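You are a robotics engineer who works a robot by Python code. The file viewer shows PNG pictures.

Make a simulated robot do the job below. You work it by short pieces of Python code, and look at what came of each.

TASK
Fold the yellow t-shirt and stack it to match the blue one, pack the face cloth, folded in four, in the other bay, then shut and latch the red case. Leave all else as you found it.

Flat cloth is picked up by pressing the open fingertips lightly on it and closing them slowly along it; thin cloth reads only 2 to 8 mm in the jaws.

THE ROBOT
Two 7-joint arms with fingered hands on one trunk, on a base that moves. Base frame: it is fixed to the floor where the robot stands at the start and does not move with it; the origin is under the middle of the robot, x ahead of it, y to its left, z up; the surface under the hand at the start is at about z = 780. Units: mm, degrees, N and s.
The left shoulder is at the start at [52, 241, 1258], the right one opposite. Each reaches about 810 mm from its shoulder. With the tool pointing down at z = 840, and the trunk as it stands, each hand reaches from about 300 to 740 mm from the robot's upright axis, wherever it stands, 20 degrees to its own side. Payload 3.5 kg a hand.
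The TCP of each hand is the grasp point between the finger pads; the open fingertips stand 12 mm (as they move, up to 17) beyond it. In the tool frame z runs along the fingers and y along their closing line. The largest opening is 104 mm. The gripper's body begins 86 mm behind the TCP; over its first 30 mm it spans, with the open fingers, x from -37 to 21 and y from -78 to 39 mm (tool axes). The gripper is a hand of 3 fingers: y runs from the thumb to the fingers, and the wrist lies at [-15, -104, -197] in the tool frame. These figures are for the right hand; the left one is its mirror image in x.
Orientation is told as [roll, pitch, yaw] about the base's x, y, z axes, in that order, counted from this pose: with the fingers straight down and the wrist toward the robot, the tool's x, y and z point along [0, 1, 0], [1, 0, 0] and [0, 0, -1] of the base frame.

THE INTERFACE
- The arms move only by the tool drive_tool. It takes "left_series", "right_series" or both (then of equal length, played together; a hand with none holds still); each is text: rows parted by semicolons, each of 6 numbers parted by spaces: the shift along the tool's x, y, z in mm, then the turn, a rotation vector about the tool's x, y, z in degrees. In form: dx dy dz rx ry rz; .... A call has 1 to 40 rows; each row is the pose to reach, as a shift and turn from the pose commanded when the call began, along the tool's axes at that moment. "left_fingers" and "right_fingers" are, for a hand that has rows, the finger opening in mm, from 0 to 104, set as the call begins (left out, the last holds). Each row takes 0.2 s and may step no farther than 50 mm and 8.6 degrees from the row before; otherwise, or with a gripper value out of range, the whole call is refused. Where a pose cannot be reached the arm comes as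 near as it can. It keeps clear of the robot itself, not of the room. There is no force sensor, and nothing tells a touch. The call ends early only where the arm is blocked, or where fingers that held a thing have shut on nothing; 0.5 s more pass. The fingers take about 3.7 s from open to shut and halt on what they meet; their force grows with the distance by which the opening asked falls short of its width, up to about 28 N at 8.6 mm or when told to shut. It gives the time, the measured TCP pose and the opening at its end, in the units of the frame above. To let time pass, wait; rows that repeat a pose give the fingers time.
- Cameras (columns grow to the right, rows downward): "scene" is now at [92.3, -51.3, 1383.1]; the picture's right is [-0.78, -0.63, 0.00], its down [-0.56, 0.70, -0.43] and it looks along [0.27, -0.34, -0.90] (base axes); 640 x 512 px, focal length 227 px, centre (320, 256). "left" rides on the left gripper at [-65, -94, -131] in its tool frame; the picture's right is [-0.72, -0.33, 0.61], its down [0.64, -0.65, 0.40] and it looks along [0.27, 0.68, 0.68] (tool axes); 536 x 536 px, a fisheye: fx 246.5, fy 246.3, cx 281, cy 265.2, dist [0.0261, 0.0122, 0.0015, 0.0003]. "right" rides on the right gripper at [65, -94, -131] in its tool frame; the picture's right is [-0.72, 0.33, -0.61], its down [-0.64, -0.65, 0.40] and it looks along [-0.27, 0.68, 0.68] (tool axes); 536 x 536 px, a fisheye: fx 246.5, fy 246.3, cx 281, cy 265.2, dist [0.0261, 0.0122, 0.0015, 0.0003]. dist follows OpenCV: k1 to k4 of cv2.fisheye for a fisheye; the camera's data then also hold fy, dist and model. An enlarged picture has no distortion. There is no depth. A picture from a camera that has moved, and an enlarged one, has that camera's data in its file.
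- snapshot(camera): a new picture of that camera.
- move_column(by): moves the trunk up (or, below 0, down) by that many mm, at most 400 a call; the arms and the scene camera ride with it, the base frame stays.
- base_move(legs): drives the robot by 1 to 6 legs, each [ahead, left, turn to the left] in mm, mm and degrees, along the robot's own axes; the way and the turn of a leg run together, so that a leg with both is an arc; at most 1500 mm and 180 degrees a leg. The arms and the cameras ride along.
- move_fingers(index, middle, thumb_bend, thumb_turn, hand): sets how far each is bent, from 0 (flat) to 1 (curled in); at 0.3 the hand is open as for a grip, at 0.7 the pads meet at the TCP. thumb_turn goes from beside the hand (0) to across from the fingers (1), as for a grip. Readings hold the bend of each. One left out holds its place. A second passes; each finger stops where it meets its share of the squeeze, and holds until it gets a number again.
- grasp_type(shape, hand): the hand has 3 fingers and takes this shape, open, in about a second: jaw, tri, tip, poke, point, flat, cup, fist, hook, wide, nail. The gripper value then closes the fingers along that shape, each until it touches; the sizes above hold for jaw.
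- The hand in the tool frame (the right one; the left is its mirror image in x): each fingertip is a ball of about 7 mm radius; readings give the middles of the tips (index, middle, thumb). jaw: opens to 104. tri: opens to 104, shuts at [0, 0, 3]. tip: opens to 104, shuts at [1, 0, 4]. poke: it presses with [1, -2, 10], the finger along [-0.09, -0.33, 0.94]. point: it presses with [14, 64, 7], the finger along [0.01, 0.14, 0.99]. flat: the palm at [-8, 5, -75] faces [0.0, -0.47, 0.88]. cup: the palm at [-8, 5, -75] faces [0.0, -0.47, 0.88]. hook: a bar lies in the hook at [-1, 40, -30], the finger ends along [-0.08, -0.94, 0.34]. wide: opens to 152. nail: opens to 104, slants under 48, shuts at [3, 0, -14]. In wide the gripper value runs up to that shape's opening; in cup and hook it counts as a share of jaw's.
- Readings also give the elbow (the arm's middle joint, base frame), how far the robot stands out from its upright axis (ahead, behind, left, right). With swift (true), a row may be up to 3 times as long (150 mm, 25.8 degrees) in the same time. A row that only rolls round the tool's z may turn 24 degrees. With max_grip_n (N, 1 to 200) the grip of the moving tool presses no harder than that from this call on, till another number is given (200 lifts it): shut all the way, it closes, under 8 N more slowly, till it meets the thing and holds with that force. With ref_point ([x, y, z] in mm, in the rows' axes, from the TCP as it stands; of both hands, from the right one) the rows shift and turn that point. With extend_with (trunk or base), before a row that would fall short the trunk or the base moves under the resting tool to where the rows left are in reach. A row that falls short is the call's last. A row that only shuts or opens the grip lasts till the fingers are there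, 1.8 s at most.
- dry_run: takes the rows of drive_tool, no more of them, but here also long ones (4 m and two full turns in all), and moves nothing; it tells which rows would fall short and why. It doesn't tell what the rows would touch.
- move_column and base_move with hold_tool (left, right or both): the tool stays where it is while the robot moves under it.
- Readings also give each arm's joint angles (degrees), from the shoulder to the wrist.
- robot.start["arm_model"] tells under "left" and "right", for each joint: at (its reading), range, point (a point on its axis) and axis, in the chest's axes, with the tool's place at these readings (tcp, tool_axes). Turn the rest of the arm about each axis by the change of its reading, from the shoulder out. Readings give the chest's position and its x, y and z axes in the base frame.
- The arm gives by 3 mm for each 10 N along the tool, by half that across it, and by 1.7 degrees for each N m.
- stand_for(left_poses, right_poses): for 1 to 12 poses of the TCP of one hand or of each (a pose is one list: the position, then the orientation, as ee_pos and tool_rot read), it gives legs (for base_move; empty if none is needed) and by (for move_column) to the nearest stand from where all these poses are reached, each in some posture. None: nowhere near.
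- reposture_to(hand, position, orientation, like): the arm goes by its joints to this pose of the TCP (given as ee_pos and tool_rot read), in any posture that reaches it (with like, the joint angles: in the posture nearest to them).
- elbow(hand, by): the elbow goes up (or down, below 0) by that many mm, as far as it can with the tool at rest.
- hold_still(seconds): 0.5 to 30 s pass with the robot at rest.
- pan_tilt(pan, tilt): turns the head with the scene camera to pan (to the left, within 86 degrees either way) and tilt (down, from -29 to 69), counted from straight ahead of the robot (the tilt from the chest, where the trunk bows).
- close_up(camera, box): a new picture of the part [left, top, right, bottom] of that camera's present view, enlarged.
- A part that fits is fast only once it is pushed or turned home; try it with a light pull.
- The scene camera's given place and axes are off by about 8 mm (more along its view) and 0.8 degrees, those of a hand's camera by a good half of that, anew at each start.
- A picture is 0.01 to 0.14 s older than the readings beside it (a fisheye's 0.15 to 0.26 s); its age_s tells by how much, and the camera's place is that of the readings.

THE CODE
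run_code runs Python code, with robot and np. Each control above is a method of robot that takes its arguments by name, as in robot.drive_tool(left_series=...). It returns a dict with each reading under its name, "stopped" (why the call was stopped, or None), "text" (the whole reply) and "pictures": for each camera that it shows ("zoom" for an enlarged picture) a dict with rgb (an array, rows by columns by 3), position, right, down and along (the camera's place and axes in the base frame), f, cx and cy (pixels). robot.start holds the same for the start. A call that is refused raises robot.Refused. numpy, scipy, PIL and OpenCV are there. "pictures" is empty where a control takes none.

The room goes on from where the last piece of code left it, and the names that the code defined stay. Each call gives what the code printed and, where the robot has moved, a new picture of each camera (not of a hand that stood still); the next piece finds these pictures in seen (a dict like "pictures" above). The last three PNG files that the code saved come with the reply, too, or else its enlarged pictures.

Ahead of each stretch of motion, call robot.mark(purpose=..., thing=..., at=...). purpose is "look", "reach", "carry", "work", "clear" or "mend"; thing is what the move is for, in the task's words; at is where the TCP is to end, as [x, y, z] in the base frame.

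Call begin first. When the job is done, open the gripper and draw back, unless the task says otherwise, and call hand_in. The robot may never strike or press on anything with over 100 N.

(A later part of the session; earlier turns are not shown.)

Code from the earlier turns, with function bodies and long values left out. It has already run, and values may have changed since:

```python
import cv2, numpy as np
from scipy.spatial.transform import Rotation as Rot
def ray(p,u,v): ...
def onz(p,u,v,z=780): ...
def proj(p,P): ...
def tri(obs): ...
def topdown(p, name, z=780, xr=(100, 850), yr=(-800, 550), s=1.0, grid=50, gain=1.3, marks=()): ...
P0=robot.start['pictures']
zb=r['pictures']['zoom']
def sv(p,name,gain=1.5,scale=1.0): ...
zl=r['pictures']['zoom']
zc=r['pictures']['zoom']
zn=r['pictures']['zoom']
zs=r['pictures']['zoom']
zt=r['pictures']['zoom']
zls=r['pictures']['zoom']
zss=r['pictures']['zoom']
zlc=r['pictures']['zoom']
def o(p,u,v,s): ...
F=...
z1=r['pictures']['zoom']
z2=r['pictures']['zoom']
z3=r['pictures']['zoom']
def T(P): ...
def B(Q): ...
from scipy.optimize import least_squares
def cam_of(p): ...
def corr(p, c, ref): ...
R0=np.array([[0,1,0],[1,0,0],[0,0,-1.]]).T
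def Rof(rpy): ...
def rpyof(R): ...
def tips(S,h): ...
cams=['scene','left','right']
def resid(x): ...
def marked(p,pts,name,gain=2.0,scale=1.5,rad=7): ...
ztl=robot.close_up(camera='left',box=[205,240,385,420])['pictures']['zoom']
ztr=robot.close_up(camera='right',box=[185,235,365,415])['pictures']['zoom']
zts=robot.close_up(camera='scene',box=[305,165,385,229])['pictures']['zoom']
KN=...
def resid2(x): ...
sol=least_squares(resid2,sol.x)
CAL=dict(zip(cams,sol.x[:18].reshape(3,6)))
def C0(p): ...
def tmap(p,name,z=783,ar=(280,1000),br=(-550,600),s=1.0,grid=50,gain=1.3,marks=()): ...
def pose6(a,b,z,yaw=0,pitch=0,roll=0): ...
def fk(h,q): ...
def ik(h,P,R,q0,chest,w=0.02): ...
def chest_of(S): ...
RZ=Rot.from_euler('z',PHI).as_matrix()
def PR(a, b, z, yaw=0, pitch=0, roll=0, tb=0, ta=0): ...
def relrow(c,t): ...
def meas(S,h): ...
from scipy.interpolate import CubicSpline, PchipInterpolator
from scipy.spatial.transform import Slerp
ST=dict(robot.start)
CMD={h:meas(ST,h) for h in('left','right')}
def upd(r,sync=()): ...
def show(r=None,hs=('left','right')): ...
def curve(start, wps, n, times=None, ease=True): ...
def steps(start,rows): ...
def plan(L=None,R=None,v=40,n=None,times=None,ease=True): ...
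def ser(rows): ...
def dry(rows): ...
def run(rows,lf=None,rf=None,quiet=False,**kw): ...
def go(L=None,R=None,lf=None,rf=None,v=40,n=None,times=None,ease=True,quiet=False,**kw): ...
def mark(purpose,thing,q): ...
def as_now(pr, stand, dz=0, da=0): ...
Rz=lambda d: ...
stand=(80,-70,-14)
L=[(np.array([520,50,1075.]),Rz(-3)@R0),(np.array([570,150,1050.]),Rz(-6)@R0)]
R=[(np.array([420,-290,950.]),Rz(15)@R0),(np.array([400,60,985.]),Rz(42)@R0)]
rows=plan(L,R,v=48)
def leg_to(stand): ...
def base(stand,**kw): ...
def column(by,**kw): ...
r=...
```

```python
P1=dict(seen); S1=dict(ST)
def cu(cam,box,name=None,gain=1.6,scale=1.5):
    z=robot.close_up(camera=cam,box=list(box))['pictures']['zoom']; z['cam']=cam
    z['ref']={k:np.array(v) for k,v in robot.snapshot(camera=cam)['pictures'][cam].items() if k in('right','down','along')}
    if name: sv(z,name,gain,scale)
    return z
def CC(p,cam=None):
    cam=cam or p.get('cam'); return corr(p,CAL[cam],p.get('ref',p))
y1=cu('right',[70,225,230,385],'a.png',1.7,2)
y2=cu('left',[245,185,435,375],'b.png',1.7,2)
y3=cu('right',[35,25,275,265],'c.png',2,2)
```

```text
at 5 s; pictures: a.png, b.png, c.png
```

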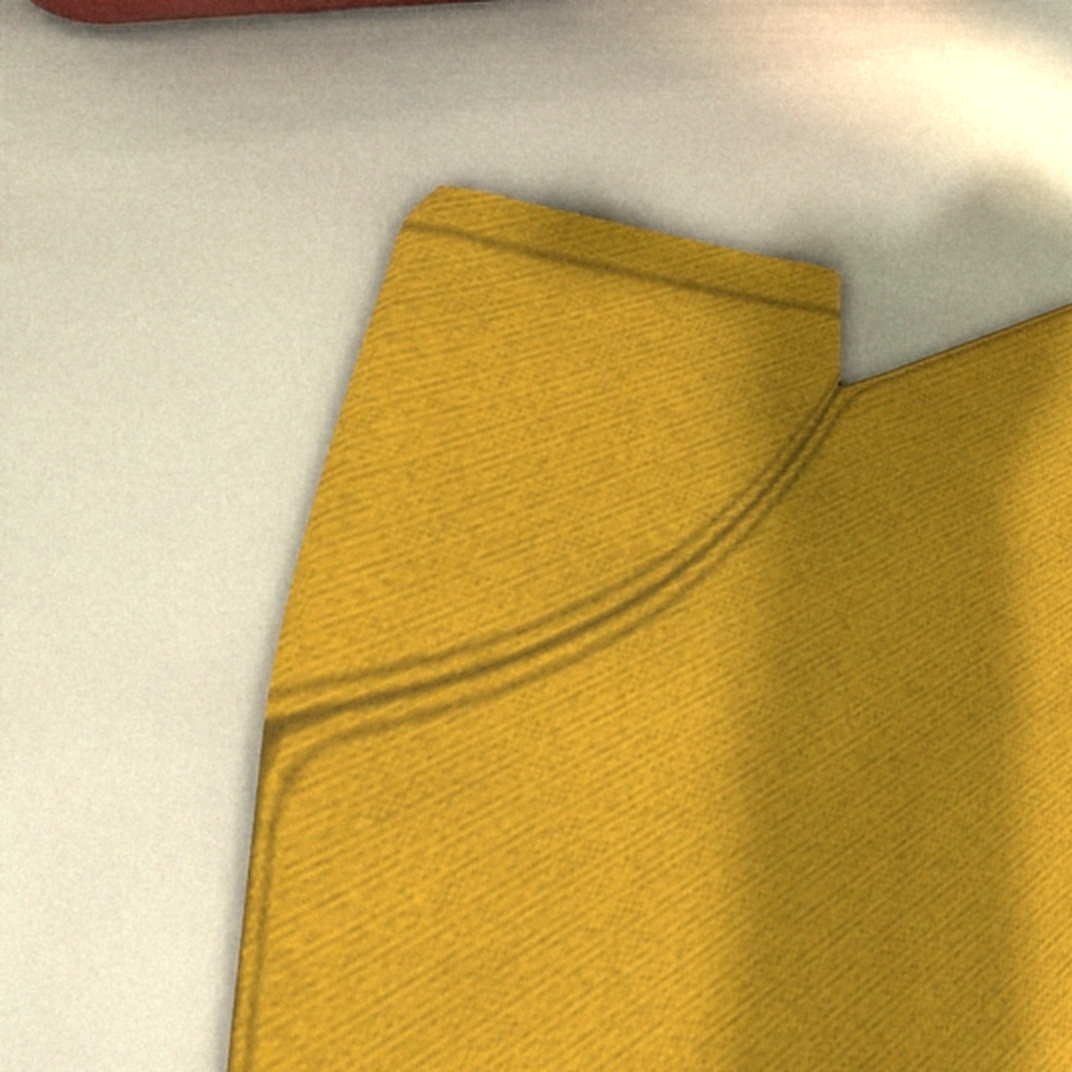

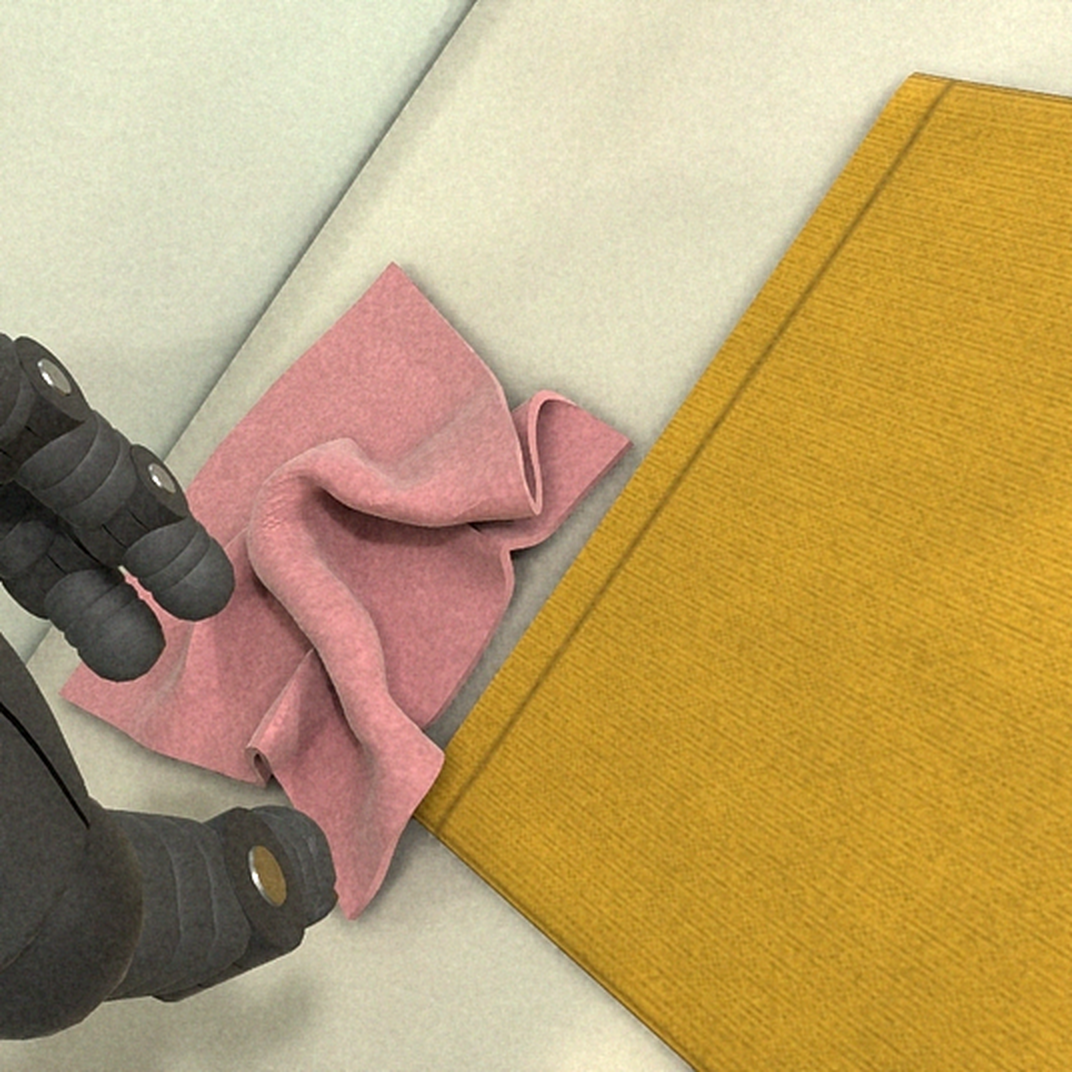

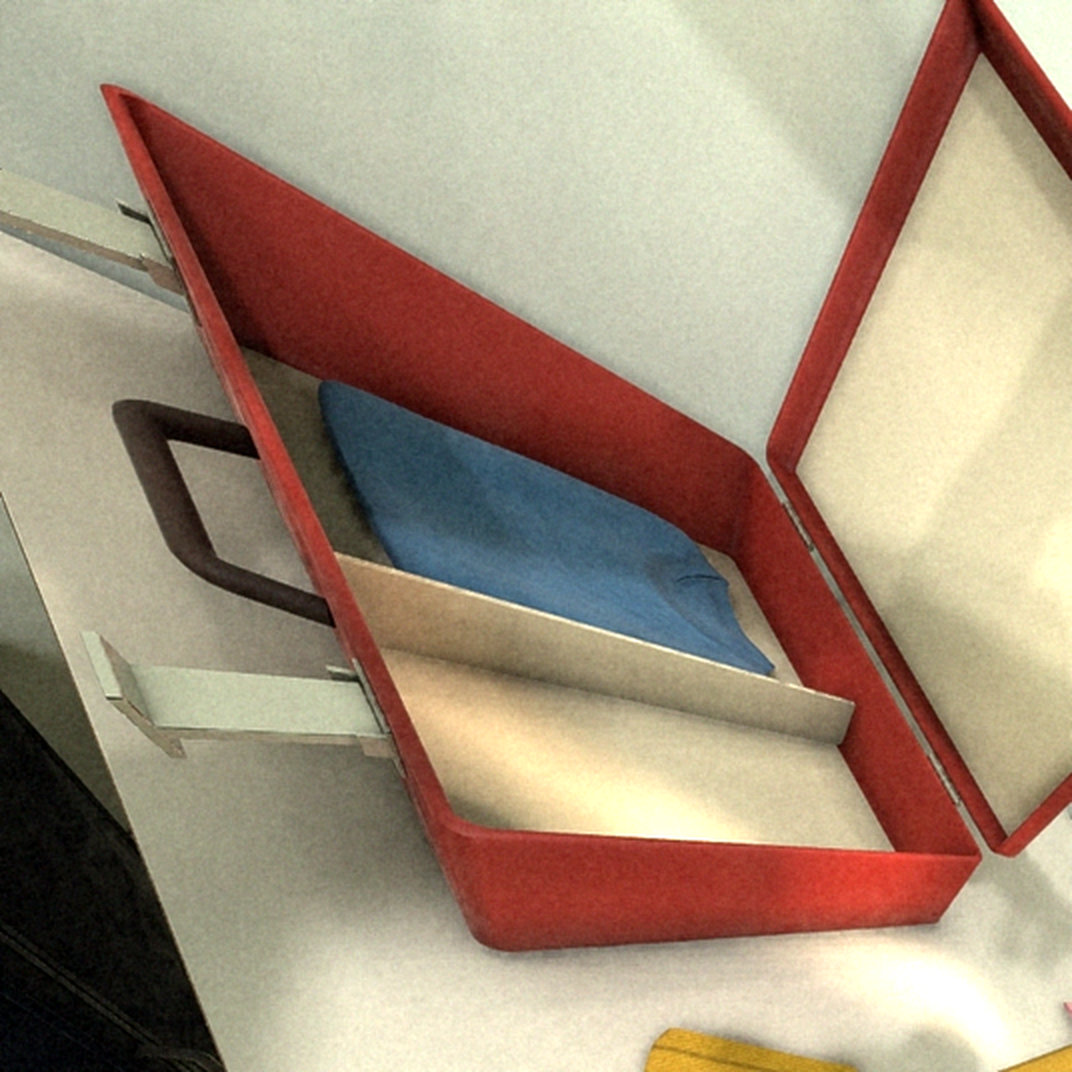

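```python
for p in (zb,zl,zc,zn,zs,zt,zls,zss,zlc,z1,z2,z3,ztl,ztr,zts,*P0.values()):
    k=cam_of(p); p['cam']=k; p['ref']={a:P0[k][a] for a in('right','down','along')}
for k in P1: P1[k]['cam']=k
F['armpit'].append(o(y1,841,385,2)); F['shoulderseam'].append(o(y1,266,725,2)); F['slB'].append(o(y1,838,271,2))
F['hemR'].append(o(y2,913,72,2)); F['hemR'].append(o(P1['right'],360,376,1))
F['clothFR'].append(o(y2,393,263,2)); F['clothNL'].append(o(y2,351,919,2))
F['clothNR']=[o(y2,632,441,2),o(zc,672,394,1.5),o(zss,261,133,1.5)]
F['clothFL']=[o(y2,60,692,2),o(zc,39,489,1.5)]
F['divtopfar'].append(o(y3,855,702,2)); F['divbotfar'].append(o(y3,838,744,2))
F['latchRtipL'].append(o(y3,90,633,2)); F['latchRtipR'].append(o(y3,112,698,2))
F['rimBR'].append(o(y3,980,854,2)); F['lidBR'].append(o(y3,1008,853,2)); F['rimFRin'].append(o(y3,455,820,2))
F['rimFL']=[o(y3,103,86,2),o(zlc,114,768,2)]
F['blueNeckR']=[o(y3,774,668,2),o(zb,386,202,1.5)]
F['blueNeckL']=[o(y3,724,579,2),o(zb,188,300,1.5)]
F['lidTR']=[o(P1['right'],377,61,1),o(zt,607,240,1.5),o(z2,773,40,1.5)]
F['neckL'].append(o(P1['right'],98,429,1))
tl1=tips(S1,'left'); KN+=[(o(y2,192,578,2),tl1[0],.7),(o(y2,124,640,2),tl1[1],.7)]
names=list(F); flat=['armpit','shoulderseam','hemL','hemR','neckL','clothFR','clothNR','clothFL','tabFL']
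soft=('botFR','rimBR','lidBR','rimFRin','rimFL','lidTR')
def resid3(x):
    C=x[:18].reshape(3,6); zt=x[18]; X=x[19:].reshape(-1,3); out=[]
    for n,Xi in zip(names,X):
        for p,u,v in F[n]:
            q=corr(p,C[cams.index(p['cam'])],p.get('ref',p)); out+=list(np.cross(Xi-q['position'],ray(q,u,v))/(3 if n in soft else 1.0))
        if n in flat: out.append((Xi[2]-zt-(0 if n=='tabFL' else 3))/2)
    for (p,u,v),Xk,sg in KN:
        q=corr(p,C[cams.index(p['cam'])],p.get('ref',p)); out+=list(np.cross(Xk-q['position'],ray(q,u,v))/sg)
    out+=list(C[0]/[6,6,9,.6,.6,.6])+list(C[1]/[5,5,6,.4,.4,.4])+list(C[2]/[5,5,6,.4,.4,.4])
    return np.array(out)
sol=least_squares(resid3,np.r_[sol.x[:19],np.array([tri(F[n])[0] for n in names]).ravel()])
CAL=dict(zip(cams,sol.x[:18].reshape(3,6))); print({k:np.round(v,2).tolist() for k,v in CAL.items()},sol.x[18],sol.cost)
for n,Xi in zip(names,sol.x[19:].reshape(-1,3)): print(n,T(Xi),tri([(CC(p),u,v) for p,u,v in F[n]])[1])
tmap(CC(P1['right']),'a.png',z=781,ar=(280,980),br=(-520,140),s=1.5)
tmap(CC(P1['left']),'b.png',z=781,ar=(450,1020),br=(-520,140),s=1.5)
```

```text
{'scene': [-2.64, -0.3, -2.78, -0.31, 0.24, -0.15], 'left': [-0.96, -8.82, 2.72, -0.38, 0.21, -0.36], 'right': [-1.14, 3.13, 0.37, 0.81, 0.2, -0.13]} 775.734210168358 35.97012234928979
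armpit [520.7 -24.  777.6] [0.5 0.2 0.8 0.5]
shoulderseam [372.7 -51.5 779.1] [0.2 0.3 1.5 1.1]
slB [534.2  12.  784.3] [0.8 1.  0.6 0.4]
hemL [785.9 -28.2 778. ] [2.  1.9 0.2]
hemR [ 783.  -357.8  778.9] [1.6 0.6 1.4 0.5]
neckL [ 331.4 -139.4  778.8] [0.2 0.  0.2]
clothFR [ 946.8 -217.3  779.7] [1.1 0.2 0.8 0.6]
clothNL [775.9  18.5 778.7] [0.7 0.3 1.5 2. ]
divtopfar [671.5 331.4 825.3] [0.2 0.3 0.5 0.8]
divbotfar [667.8 329.1 781.9] [0.9 1.2 0.9]
rimFRin [392.1 133.9 863.5] [2.2 0.8 1.8]
latchRtipL [325.8 223.3 846. ] [0.4 0.  0.4]
latchRtipR [325.5 193.7 846.4] [0.8 0.2 0.7]
latchRplateR [384.3 188.6 852.6] [0.7 0.7 0.8]
rimBR [674.4 131.7 862.7] [1.  1.4 2.3]
lidBR [696.4 130.5 868. ] [4.6 2.4 3.6]
botFR [388.7 131.1 778. ] [1.6 1.8 0.2]
tabFL [306.6 584.3 775.3] [0.1 0.1]
latchLtipL [325.4 503.9 845.6] [0.5 0.5]
clothNR [ 791.7 -188.3  778.9] [0.1 0.5 0.5]
clothFL [968.5  47.1 779.2] [0.6 0.6]
rimFL [386.5 580.5 855.4] [0.4 0.4]
blueNeckR [638.2 400.5 790.3] [0.8 0.8]
blueNeckL [633.1 495.  795.8] [1.6 1.6]
lidTR [ 746.8  124.4 1145.7] [1.9 2.7 0.8]
at 5 s; pictures: a.png, b.png
```

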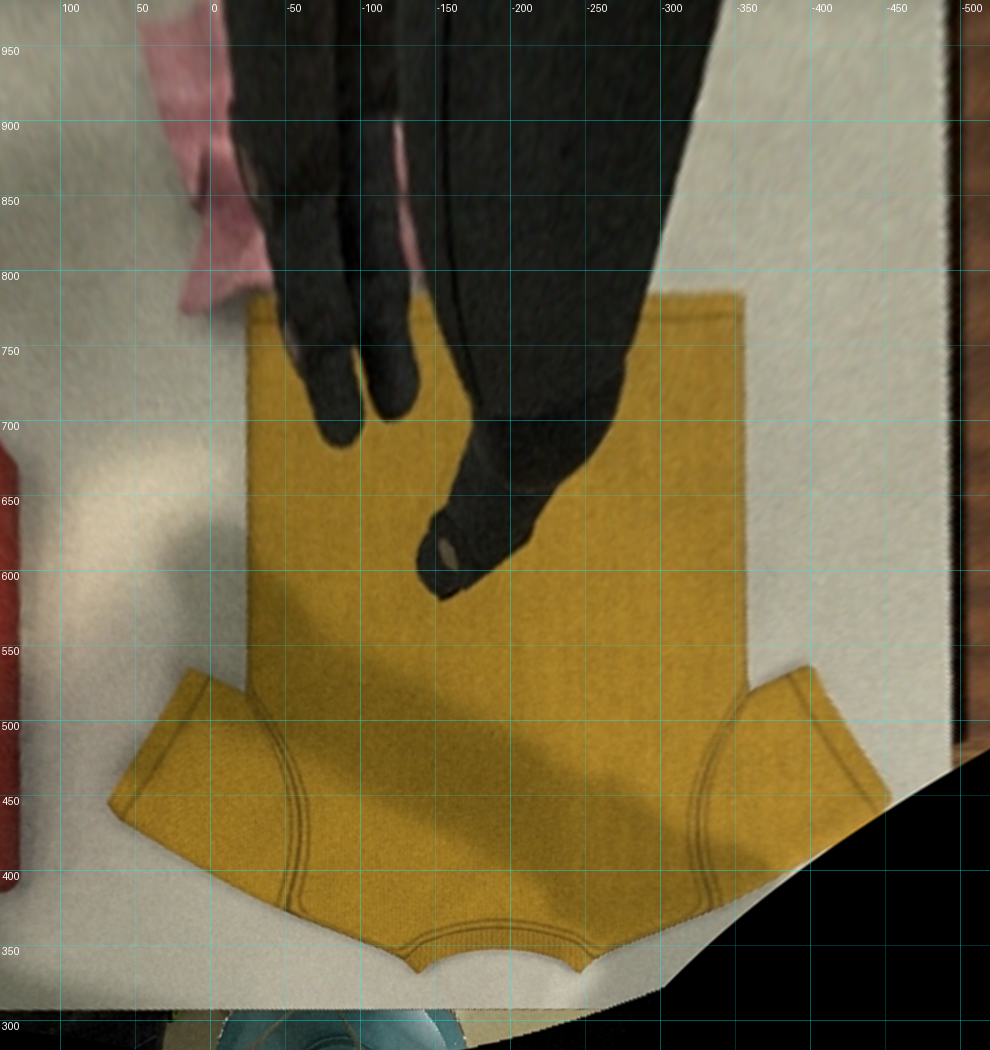

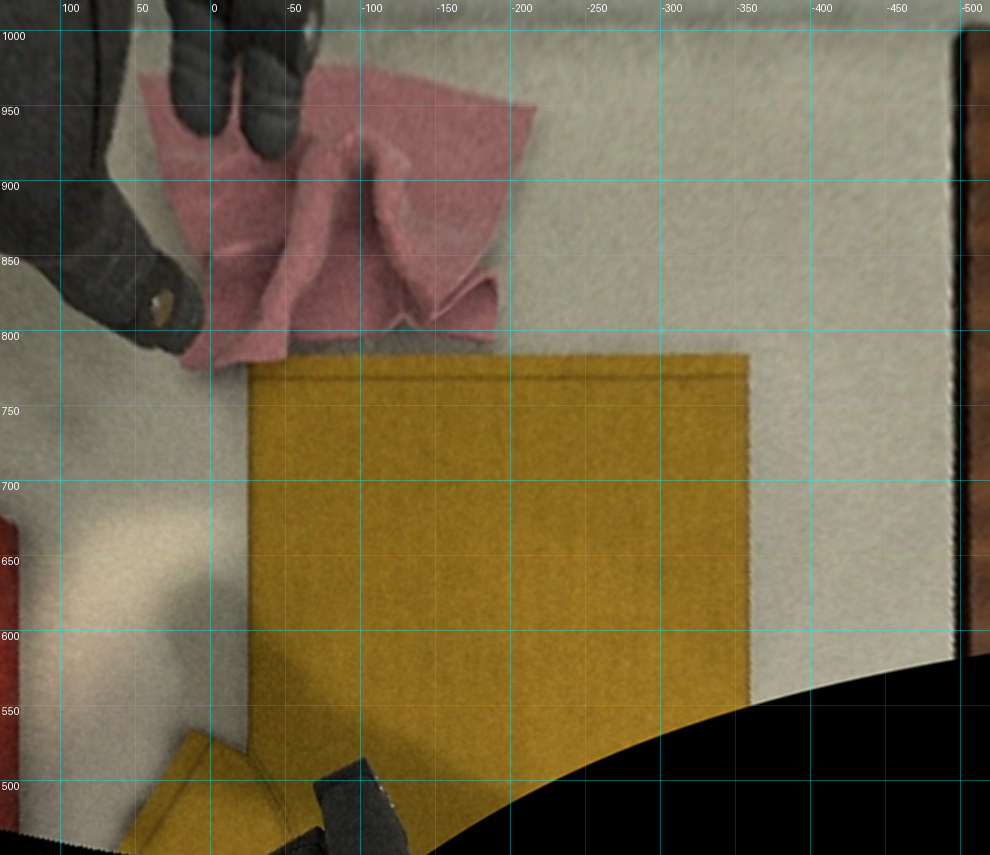

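```python
def tri2(obs):
    X,res=tri([(CC(p),u,v) for p,u,v in obs]); return T(X),res
print('pleat',tri2([o(zc,332,594,1.5),o(y2,443,755,2),o(zss,95,208,1.5)]))
ZT=776
mark('reach','yellow t-shirt, left sleeve and hem corner',(452,36,830))
r=robot.pan_tilt(pan=0,tilt=58); upd(r)
column(-130)
rows=plan([PR(733,-39,830,-20)],[PR(452,36,830,35)],v=40); dry(rows)
```

```text
pleat (array([772.6, -51.7, 795.9]), array([1.1, 0.4, 1.1]))
left tcp [670.7 -65.7 922.1] err [0. 0. 0.] rpyT [ -0.1   0.1 -20.5] w 32.5 elbow [ 494.9  226.9 1007. ] q [71, 34, -52, 109, 41, -93, 49]
right tcp [ 483.7 -109.6  856.1] err [0. 0. 0.] rpyT [ 0.2 -0.1 27.5] w 35.1 elbow [ 284.6 -362.1  882. ] q [44, 3, -55, 121, 19, -100, 27]
t 9.2 base [ 77.7 -65.8] -14.2 chest [ 149.8  -86.4 1129.7] travel [-224.0, 530.0]
chest axes [[0.8411, -0.504, -0.1963], [0.514, 0.8578, 0.0], [0.1684, -0.1009, 0.9805]]
every row is in reach
left fingertips at the last pose, as now bent (base frame): [[708.0, -264.0, 824.0], [718.0, -250.0, 824.0], [672.0, -230.0, 825.0]]
right fingertips at the last pose, as now bent (base frame): [[465.0, -81.0, 824.0], [470.0, -97.0, 824.0], [420.0, -102.0, 825.0]]
at 9 s; pictures: scene, right, left
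```

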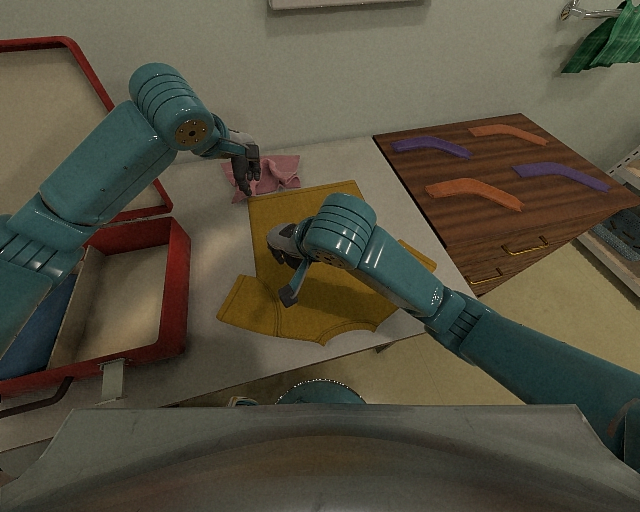

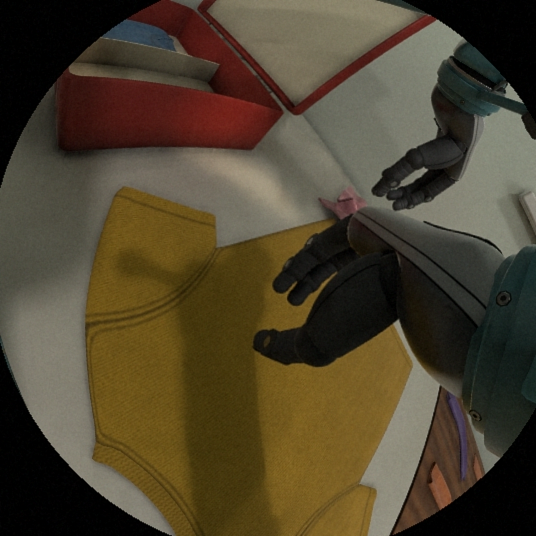

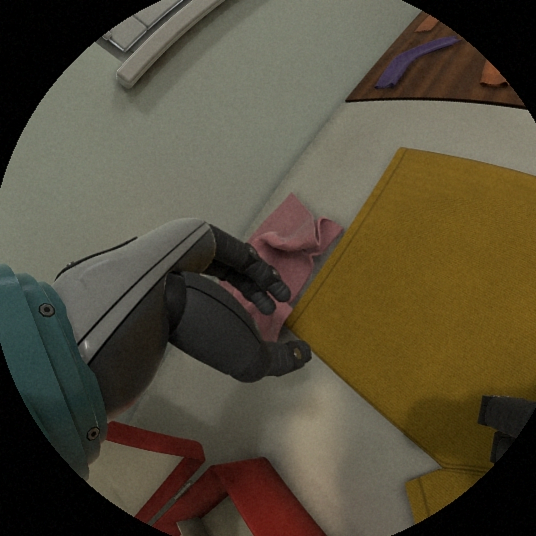

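```python
P2=dict(seen)
def elbow(h,by):
    r=robot.elbow(hand=h,by=by); upd(r); show(r,[h]); return r
elbow('right',80)
rows=plan([PR(725,-45,865,-18),PR(737,-39,812,-15)],[PR(460,10,845,33),PR(452,38,812,35)],v=40); dry(rows)
r=run(rows)
```

```text
right tcp [ 484.  -110.   855.1] err [ 0.3 -0.3 -1. ] rpyT [ 0.2 -0.  27.4] w 35.2 elbow [ 337.1 -426.8  954. ] q [65, 13, -72, 121, 32, -90, 48]
t 10.3 base [ 77.8 -65.9] -14.2 chest [ 150.3  -86.5 1129.3] travel [-224.0, 530.0]
every row is in reach
left fingertips at the last pose, as now bent (base frame): [[714.0, -264.0, 806.0], [723.0, -249.0, 806.0], [675.0, -233.0, 807.0]]
right fingertips at the last pose, as now bent (base frame): [[465.0, -79.0, 806.0], [470.0, -95.0, 806.0], [420.0, -100.0, 807.0]]
left tcp [738.  -38.6 809.8] err [ 1.   0.4 -2.2] rpyT [ -0.    0.1 -14.9] w 32.5 elbow [476.5 225.6 972. ] q [62, 33, -54, 90, 32, -74, 45]
right tcp [451.5  37.9 810.1] err [-0.5 -0.1 -1.9] rpyT [ 0.   0.2 34.7] w 35.2 elbow [ 366.1 -309.8  966. ] q [68, -10, -90, 102, 28, -82, 58]
t 11.9 base [ 77.8 -65.9] -14.2 chest [ 150.4  -86.4 1129.5] travel [-224.0, 530.0]
at 12 s; pictures: scene, right, left
```

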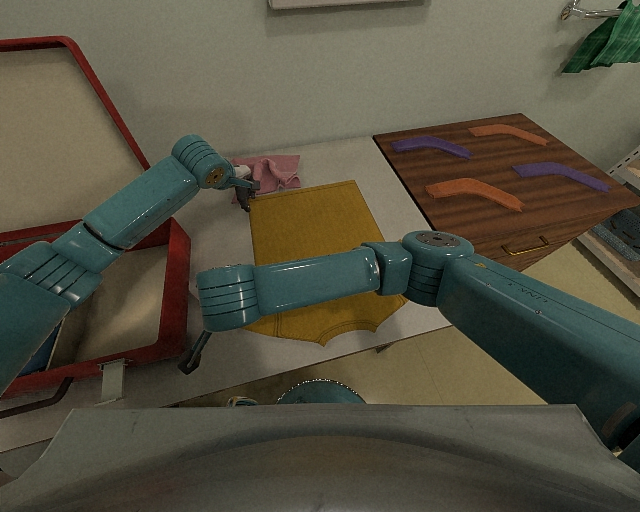

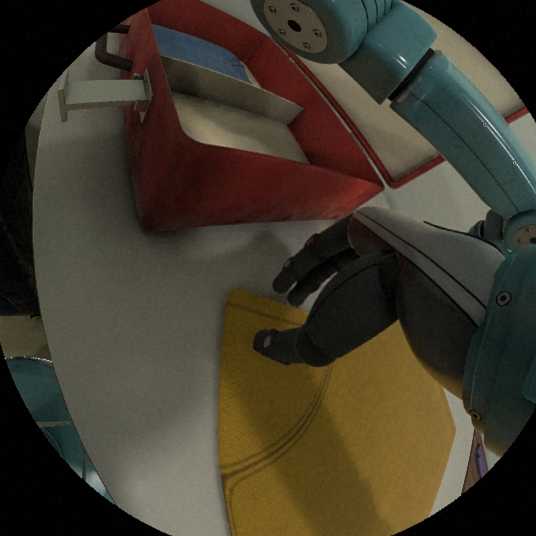

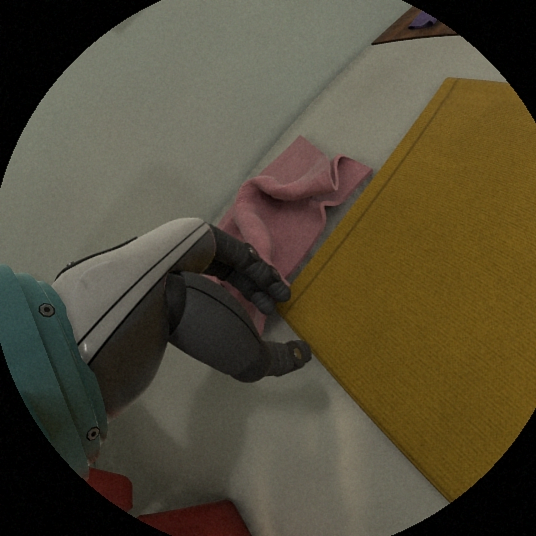

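```python
def snap(cam):
    p=robot.snapshot(camera=cam)['pictures'][cam]; p['cam']=cam; return CC(p)
def tipsT(h): return T(tips(ST,h))
print(tipsT('left'),tipsT('right'))
tmap(snap('left'),'a.png',z=780,ar=(640,840),br=(-160,60),s=4,grid=20,gain=1.8,marks=tipsT('left'))
tmap(snap('right'),'b.png',z=781,ar=(340,560),br=(-100,120),s=4,grid=20,gain=1.8,marks=tipsT('right'))
```

```text
[[759.8 -51.  806.7]
 [764.2 -34.3 806. ]
 [714.4 -32.1 806.8]] [[467.9  56.7 805.6]
 [478.   42.3 805.9]
 [431.7  23.5 807.4]]
at 12 s; pictures: a.png, b.png
```

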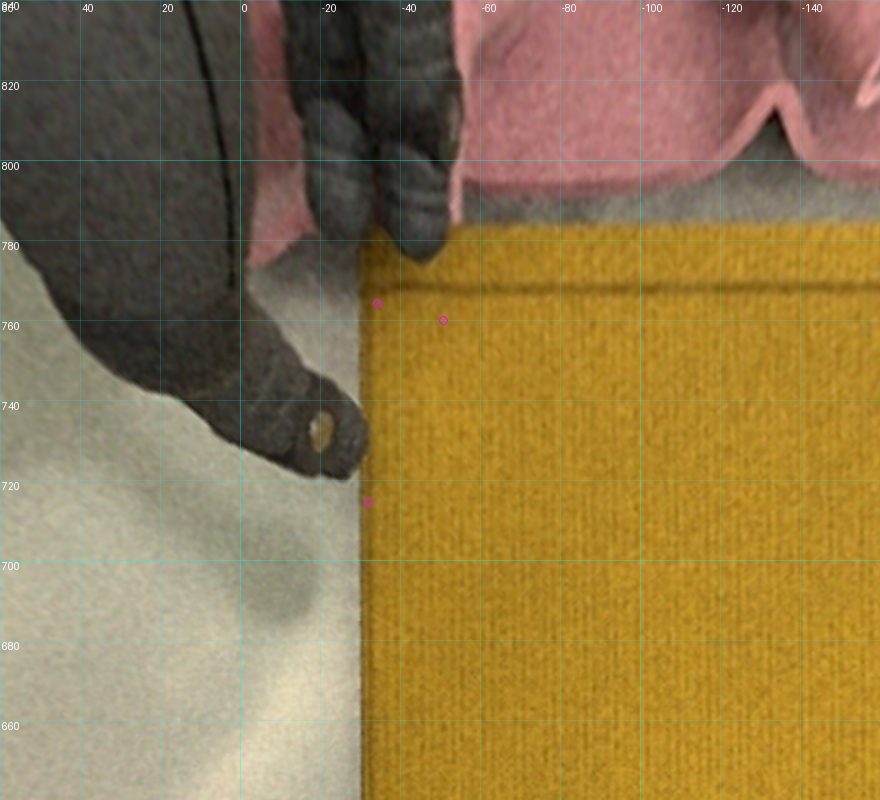

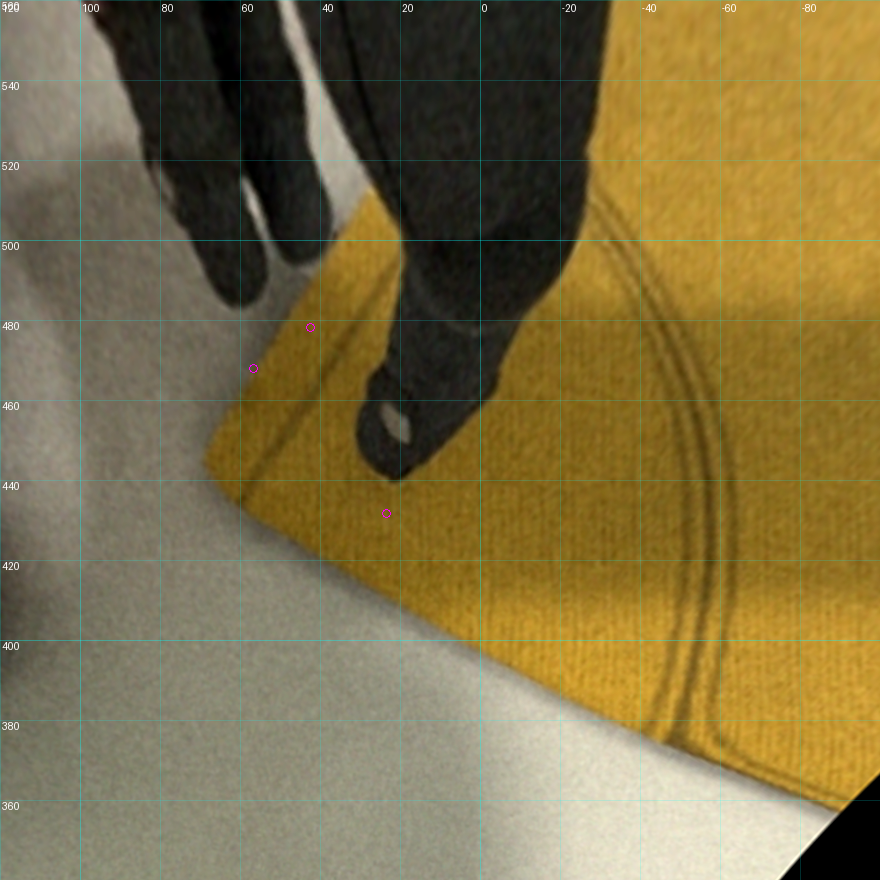

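```python
mark('reach','yellow t-shirt, left sleeve and hem corner',(445,36,788))
r=go([PR(733,-42,800,-12),PR(733,-42,789,-12)],[PR(445,36,800,30),PR(445,36,789,30)],n=5)
print(ST['left_fingertips'],ST['right_fingertips'],ST['left_bend'],ST['right_bend'])
print(tipsT('left'),tipsT('right'))
cu('left',[225,255,345,375],'a.png',2.2,1.5); cu('right',[205,250,335,380],'b.png',2.5,1.5);
```

```text
left tcp [734.3 -42.  792.6] err [1.3 0.  3.6] rpyT [ -0.1  -0.5 -11.9] w 32.8 elbow [470.7 220.8 962. ] q [60, 31, -55, 90, 28, -73, 49]
right tcp [445.1  36.5 792.7] err [0.1 0.5 3.7] rpyT [ 0.2 -0.4 29.9] w 35.6 elbow [ 357.  -307.3  952. ] q [65, -10, -92, 102, 22, -83, 63]
t 13.2 base [ 77.7 -65.8] -14.2 chest [ 148.9  -86.5 1130. ] travel [-224.0, 530.0]
[[-6.3, 22.5, 3.6], [10.9, 24.2, 3.8], [0.2, -24.5, 3.0]] [[6.1, 24.2, 4.4], [-11.5, 24.3, 4.1], [-0.6, -24.5, 2.8]] [0.58, 0.57, 0.58, 1.0] [0.57, 0.57, 0.56, 1.0]
[[755.  -52.8 789.2]
 [760.2 -36.3 789. ]
 [710.4 -36.8 789.4]] [[463.   53.9 788.5]
 [471.9  38.7 788.7]
 [424.1  23.8 789.7]]
at 13 s; pictures: scene, right, left, a.png, b.png
```

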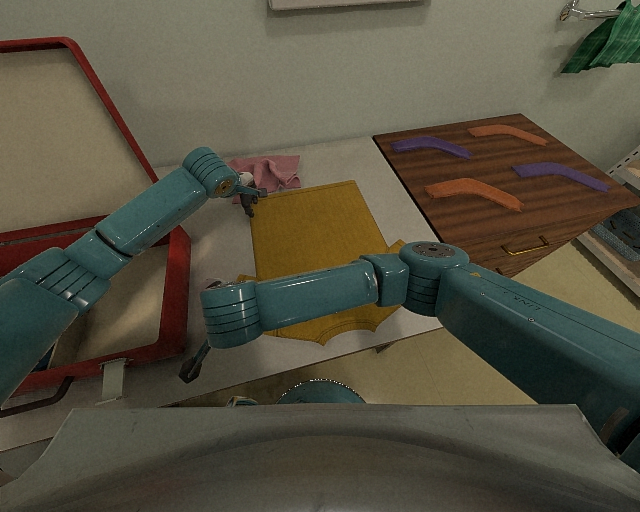

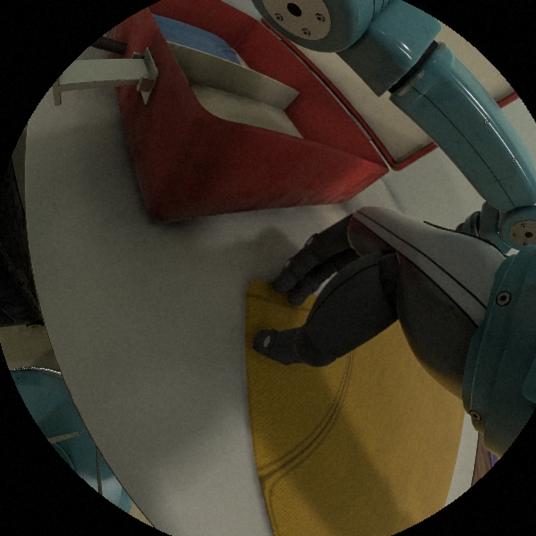

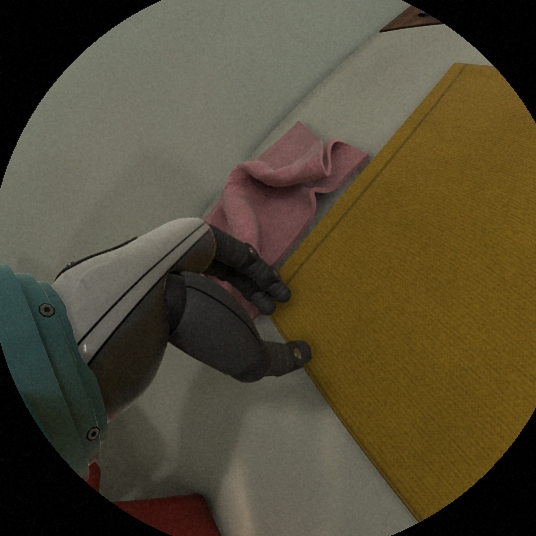

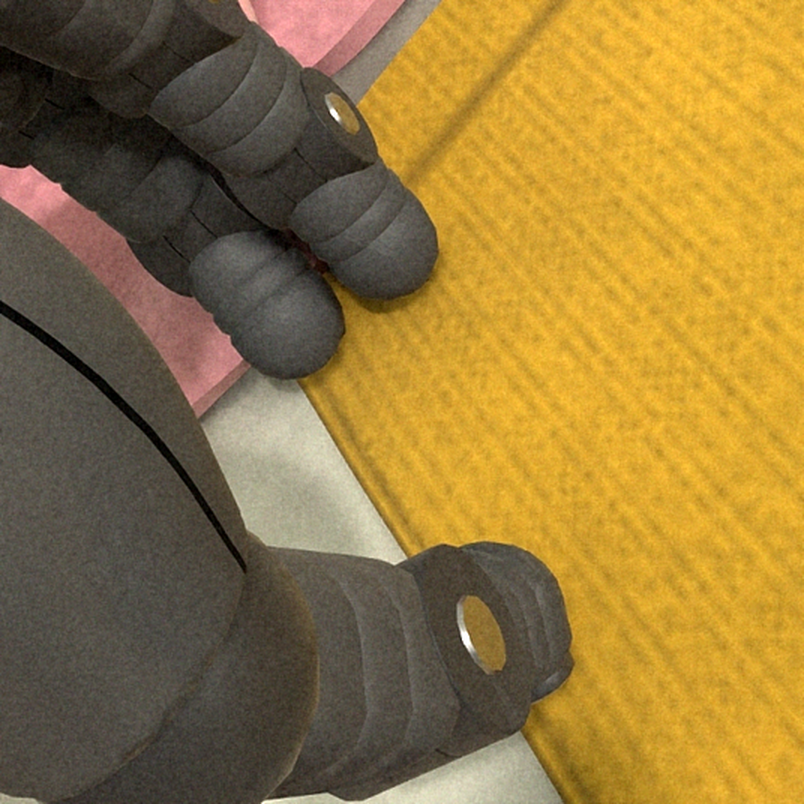

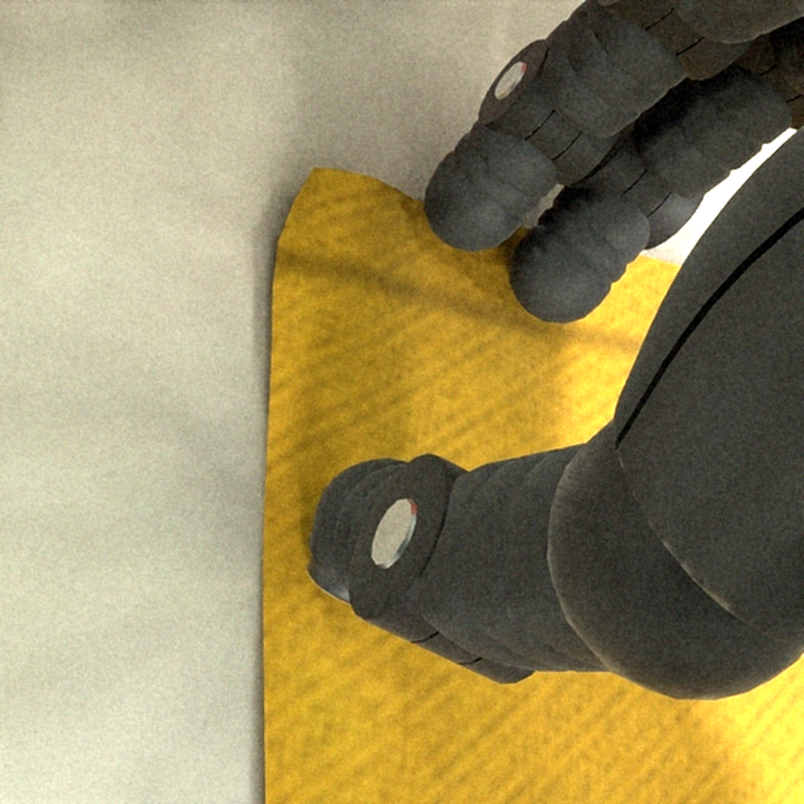

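```python
mark('work','yellow t-shirt: pinch the left sleeve and hem corner',(445,36,791))
r=go([PR(733,-42,791,-12)],[PR(445,36,791,30)],lf=0,rf=0,n=8)
print(ST['left_fingertips'],ST['right_fingertips'],ST['left_bend'],ST['right_bend'])
cu('left',[225,255,345,375],'a.png',2.2,1.5); cu('right',[205,250,335,380],'b.png',2.5,1.5);
```

```text
left tcp [734.1 -43.2 793. ] err [ 1.1 -1.2  2. ] rpyT [ -0.2  -0.3 -12. ] w 0.0 elbow [471.9 220.1 962. ] q [61, 31, -55, 90, 28, -74, 49]
right tcp [445.2  36.5 793.7] err [0.2 0.5 2.7] rpyT [ 0.1 -0.2 30. ] w 0.0 elbow [ 357.6 -306.   953. ] q [65, -10, -92, 102, 23, -84, 62]
t 17.0 base [ 77.8 -65.9] -14.2 chest [ 149.6  -86.6 1129.6] travel [-224.0, 530.0]
[[-6.3, 3.5, 3.5], [12.1, 1.7, 3.6], [2.2, -9.2, 4.3]] [[5.5, 4.3, 4.2], [-11.7, 3.0, 6.0], [-0.2, -10.7, 3.4]] [0.7, 0.71, 0.7, 1.0] [0.7, 0.71, 0.7, 1.0]
at 17 s; pictures: scene, right, left, a.png, b.png
```

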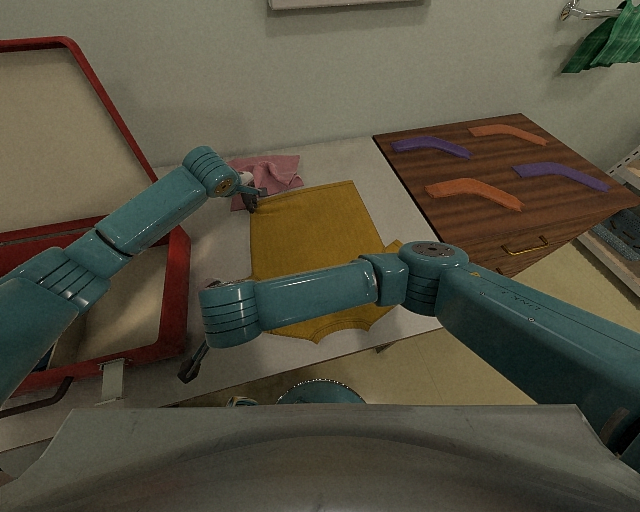

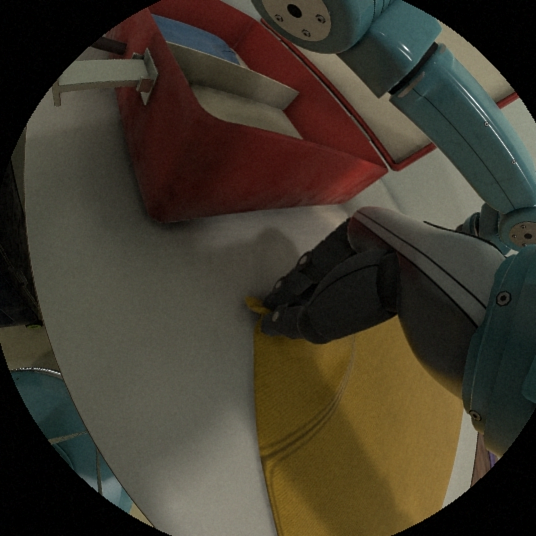

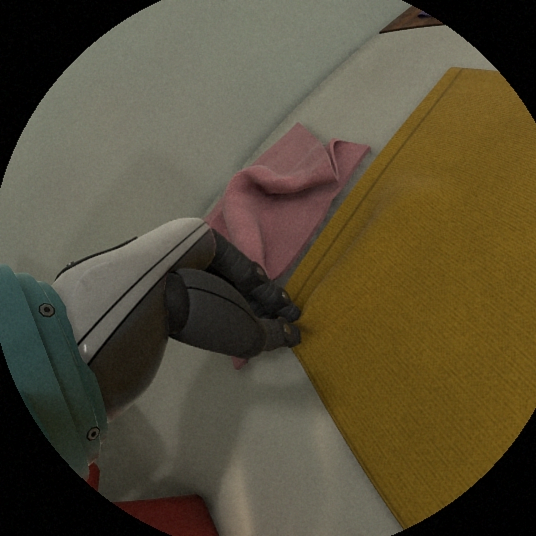

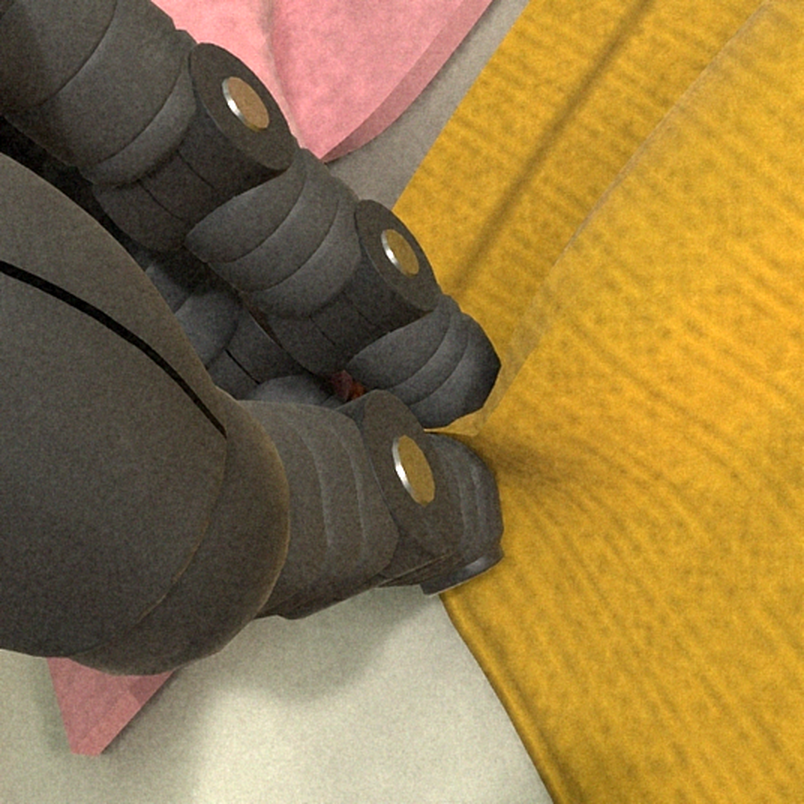

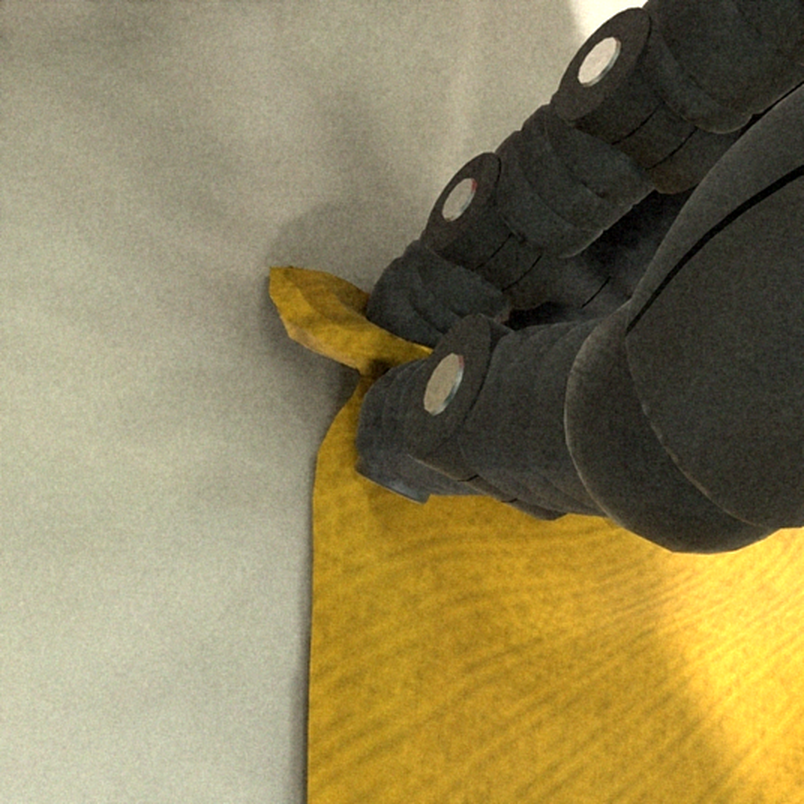

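```python
tmap(snap('left'),'a.png',z=781,ar=(600,1000),br=(-400,120),s=2,grid=50,gain=1.8,marks=tipsT('left'))
zz=cu('scene',[205,135,325,231],'b.png',2,1.6)
tmap(snap('scene'),'c.png',z=781,ar=(280,1020),br=(-520,140),s=1.4)
```

```text
at 19 s; pictures: a.png, b.png, c.png
```

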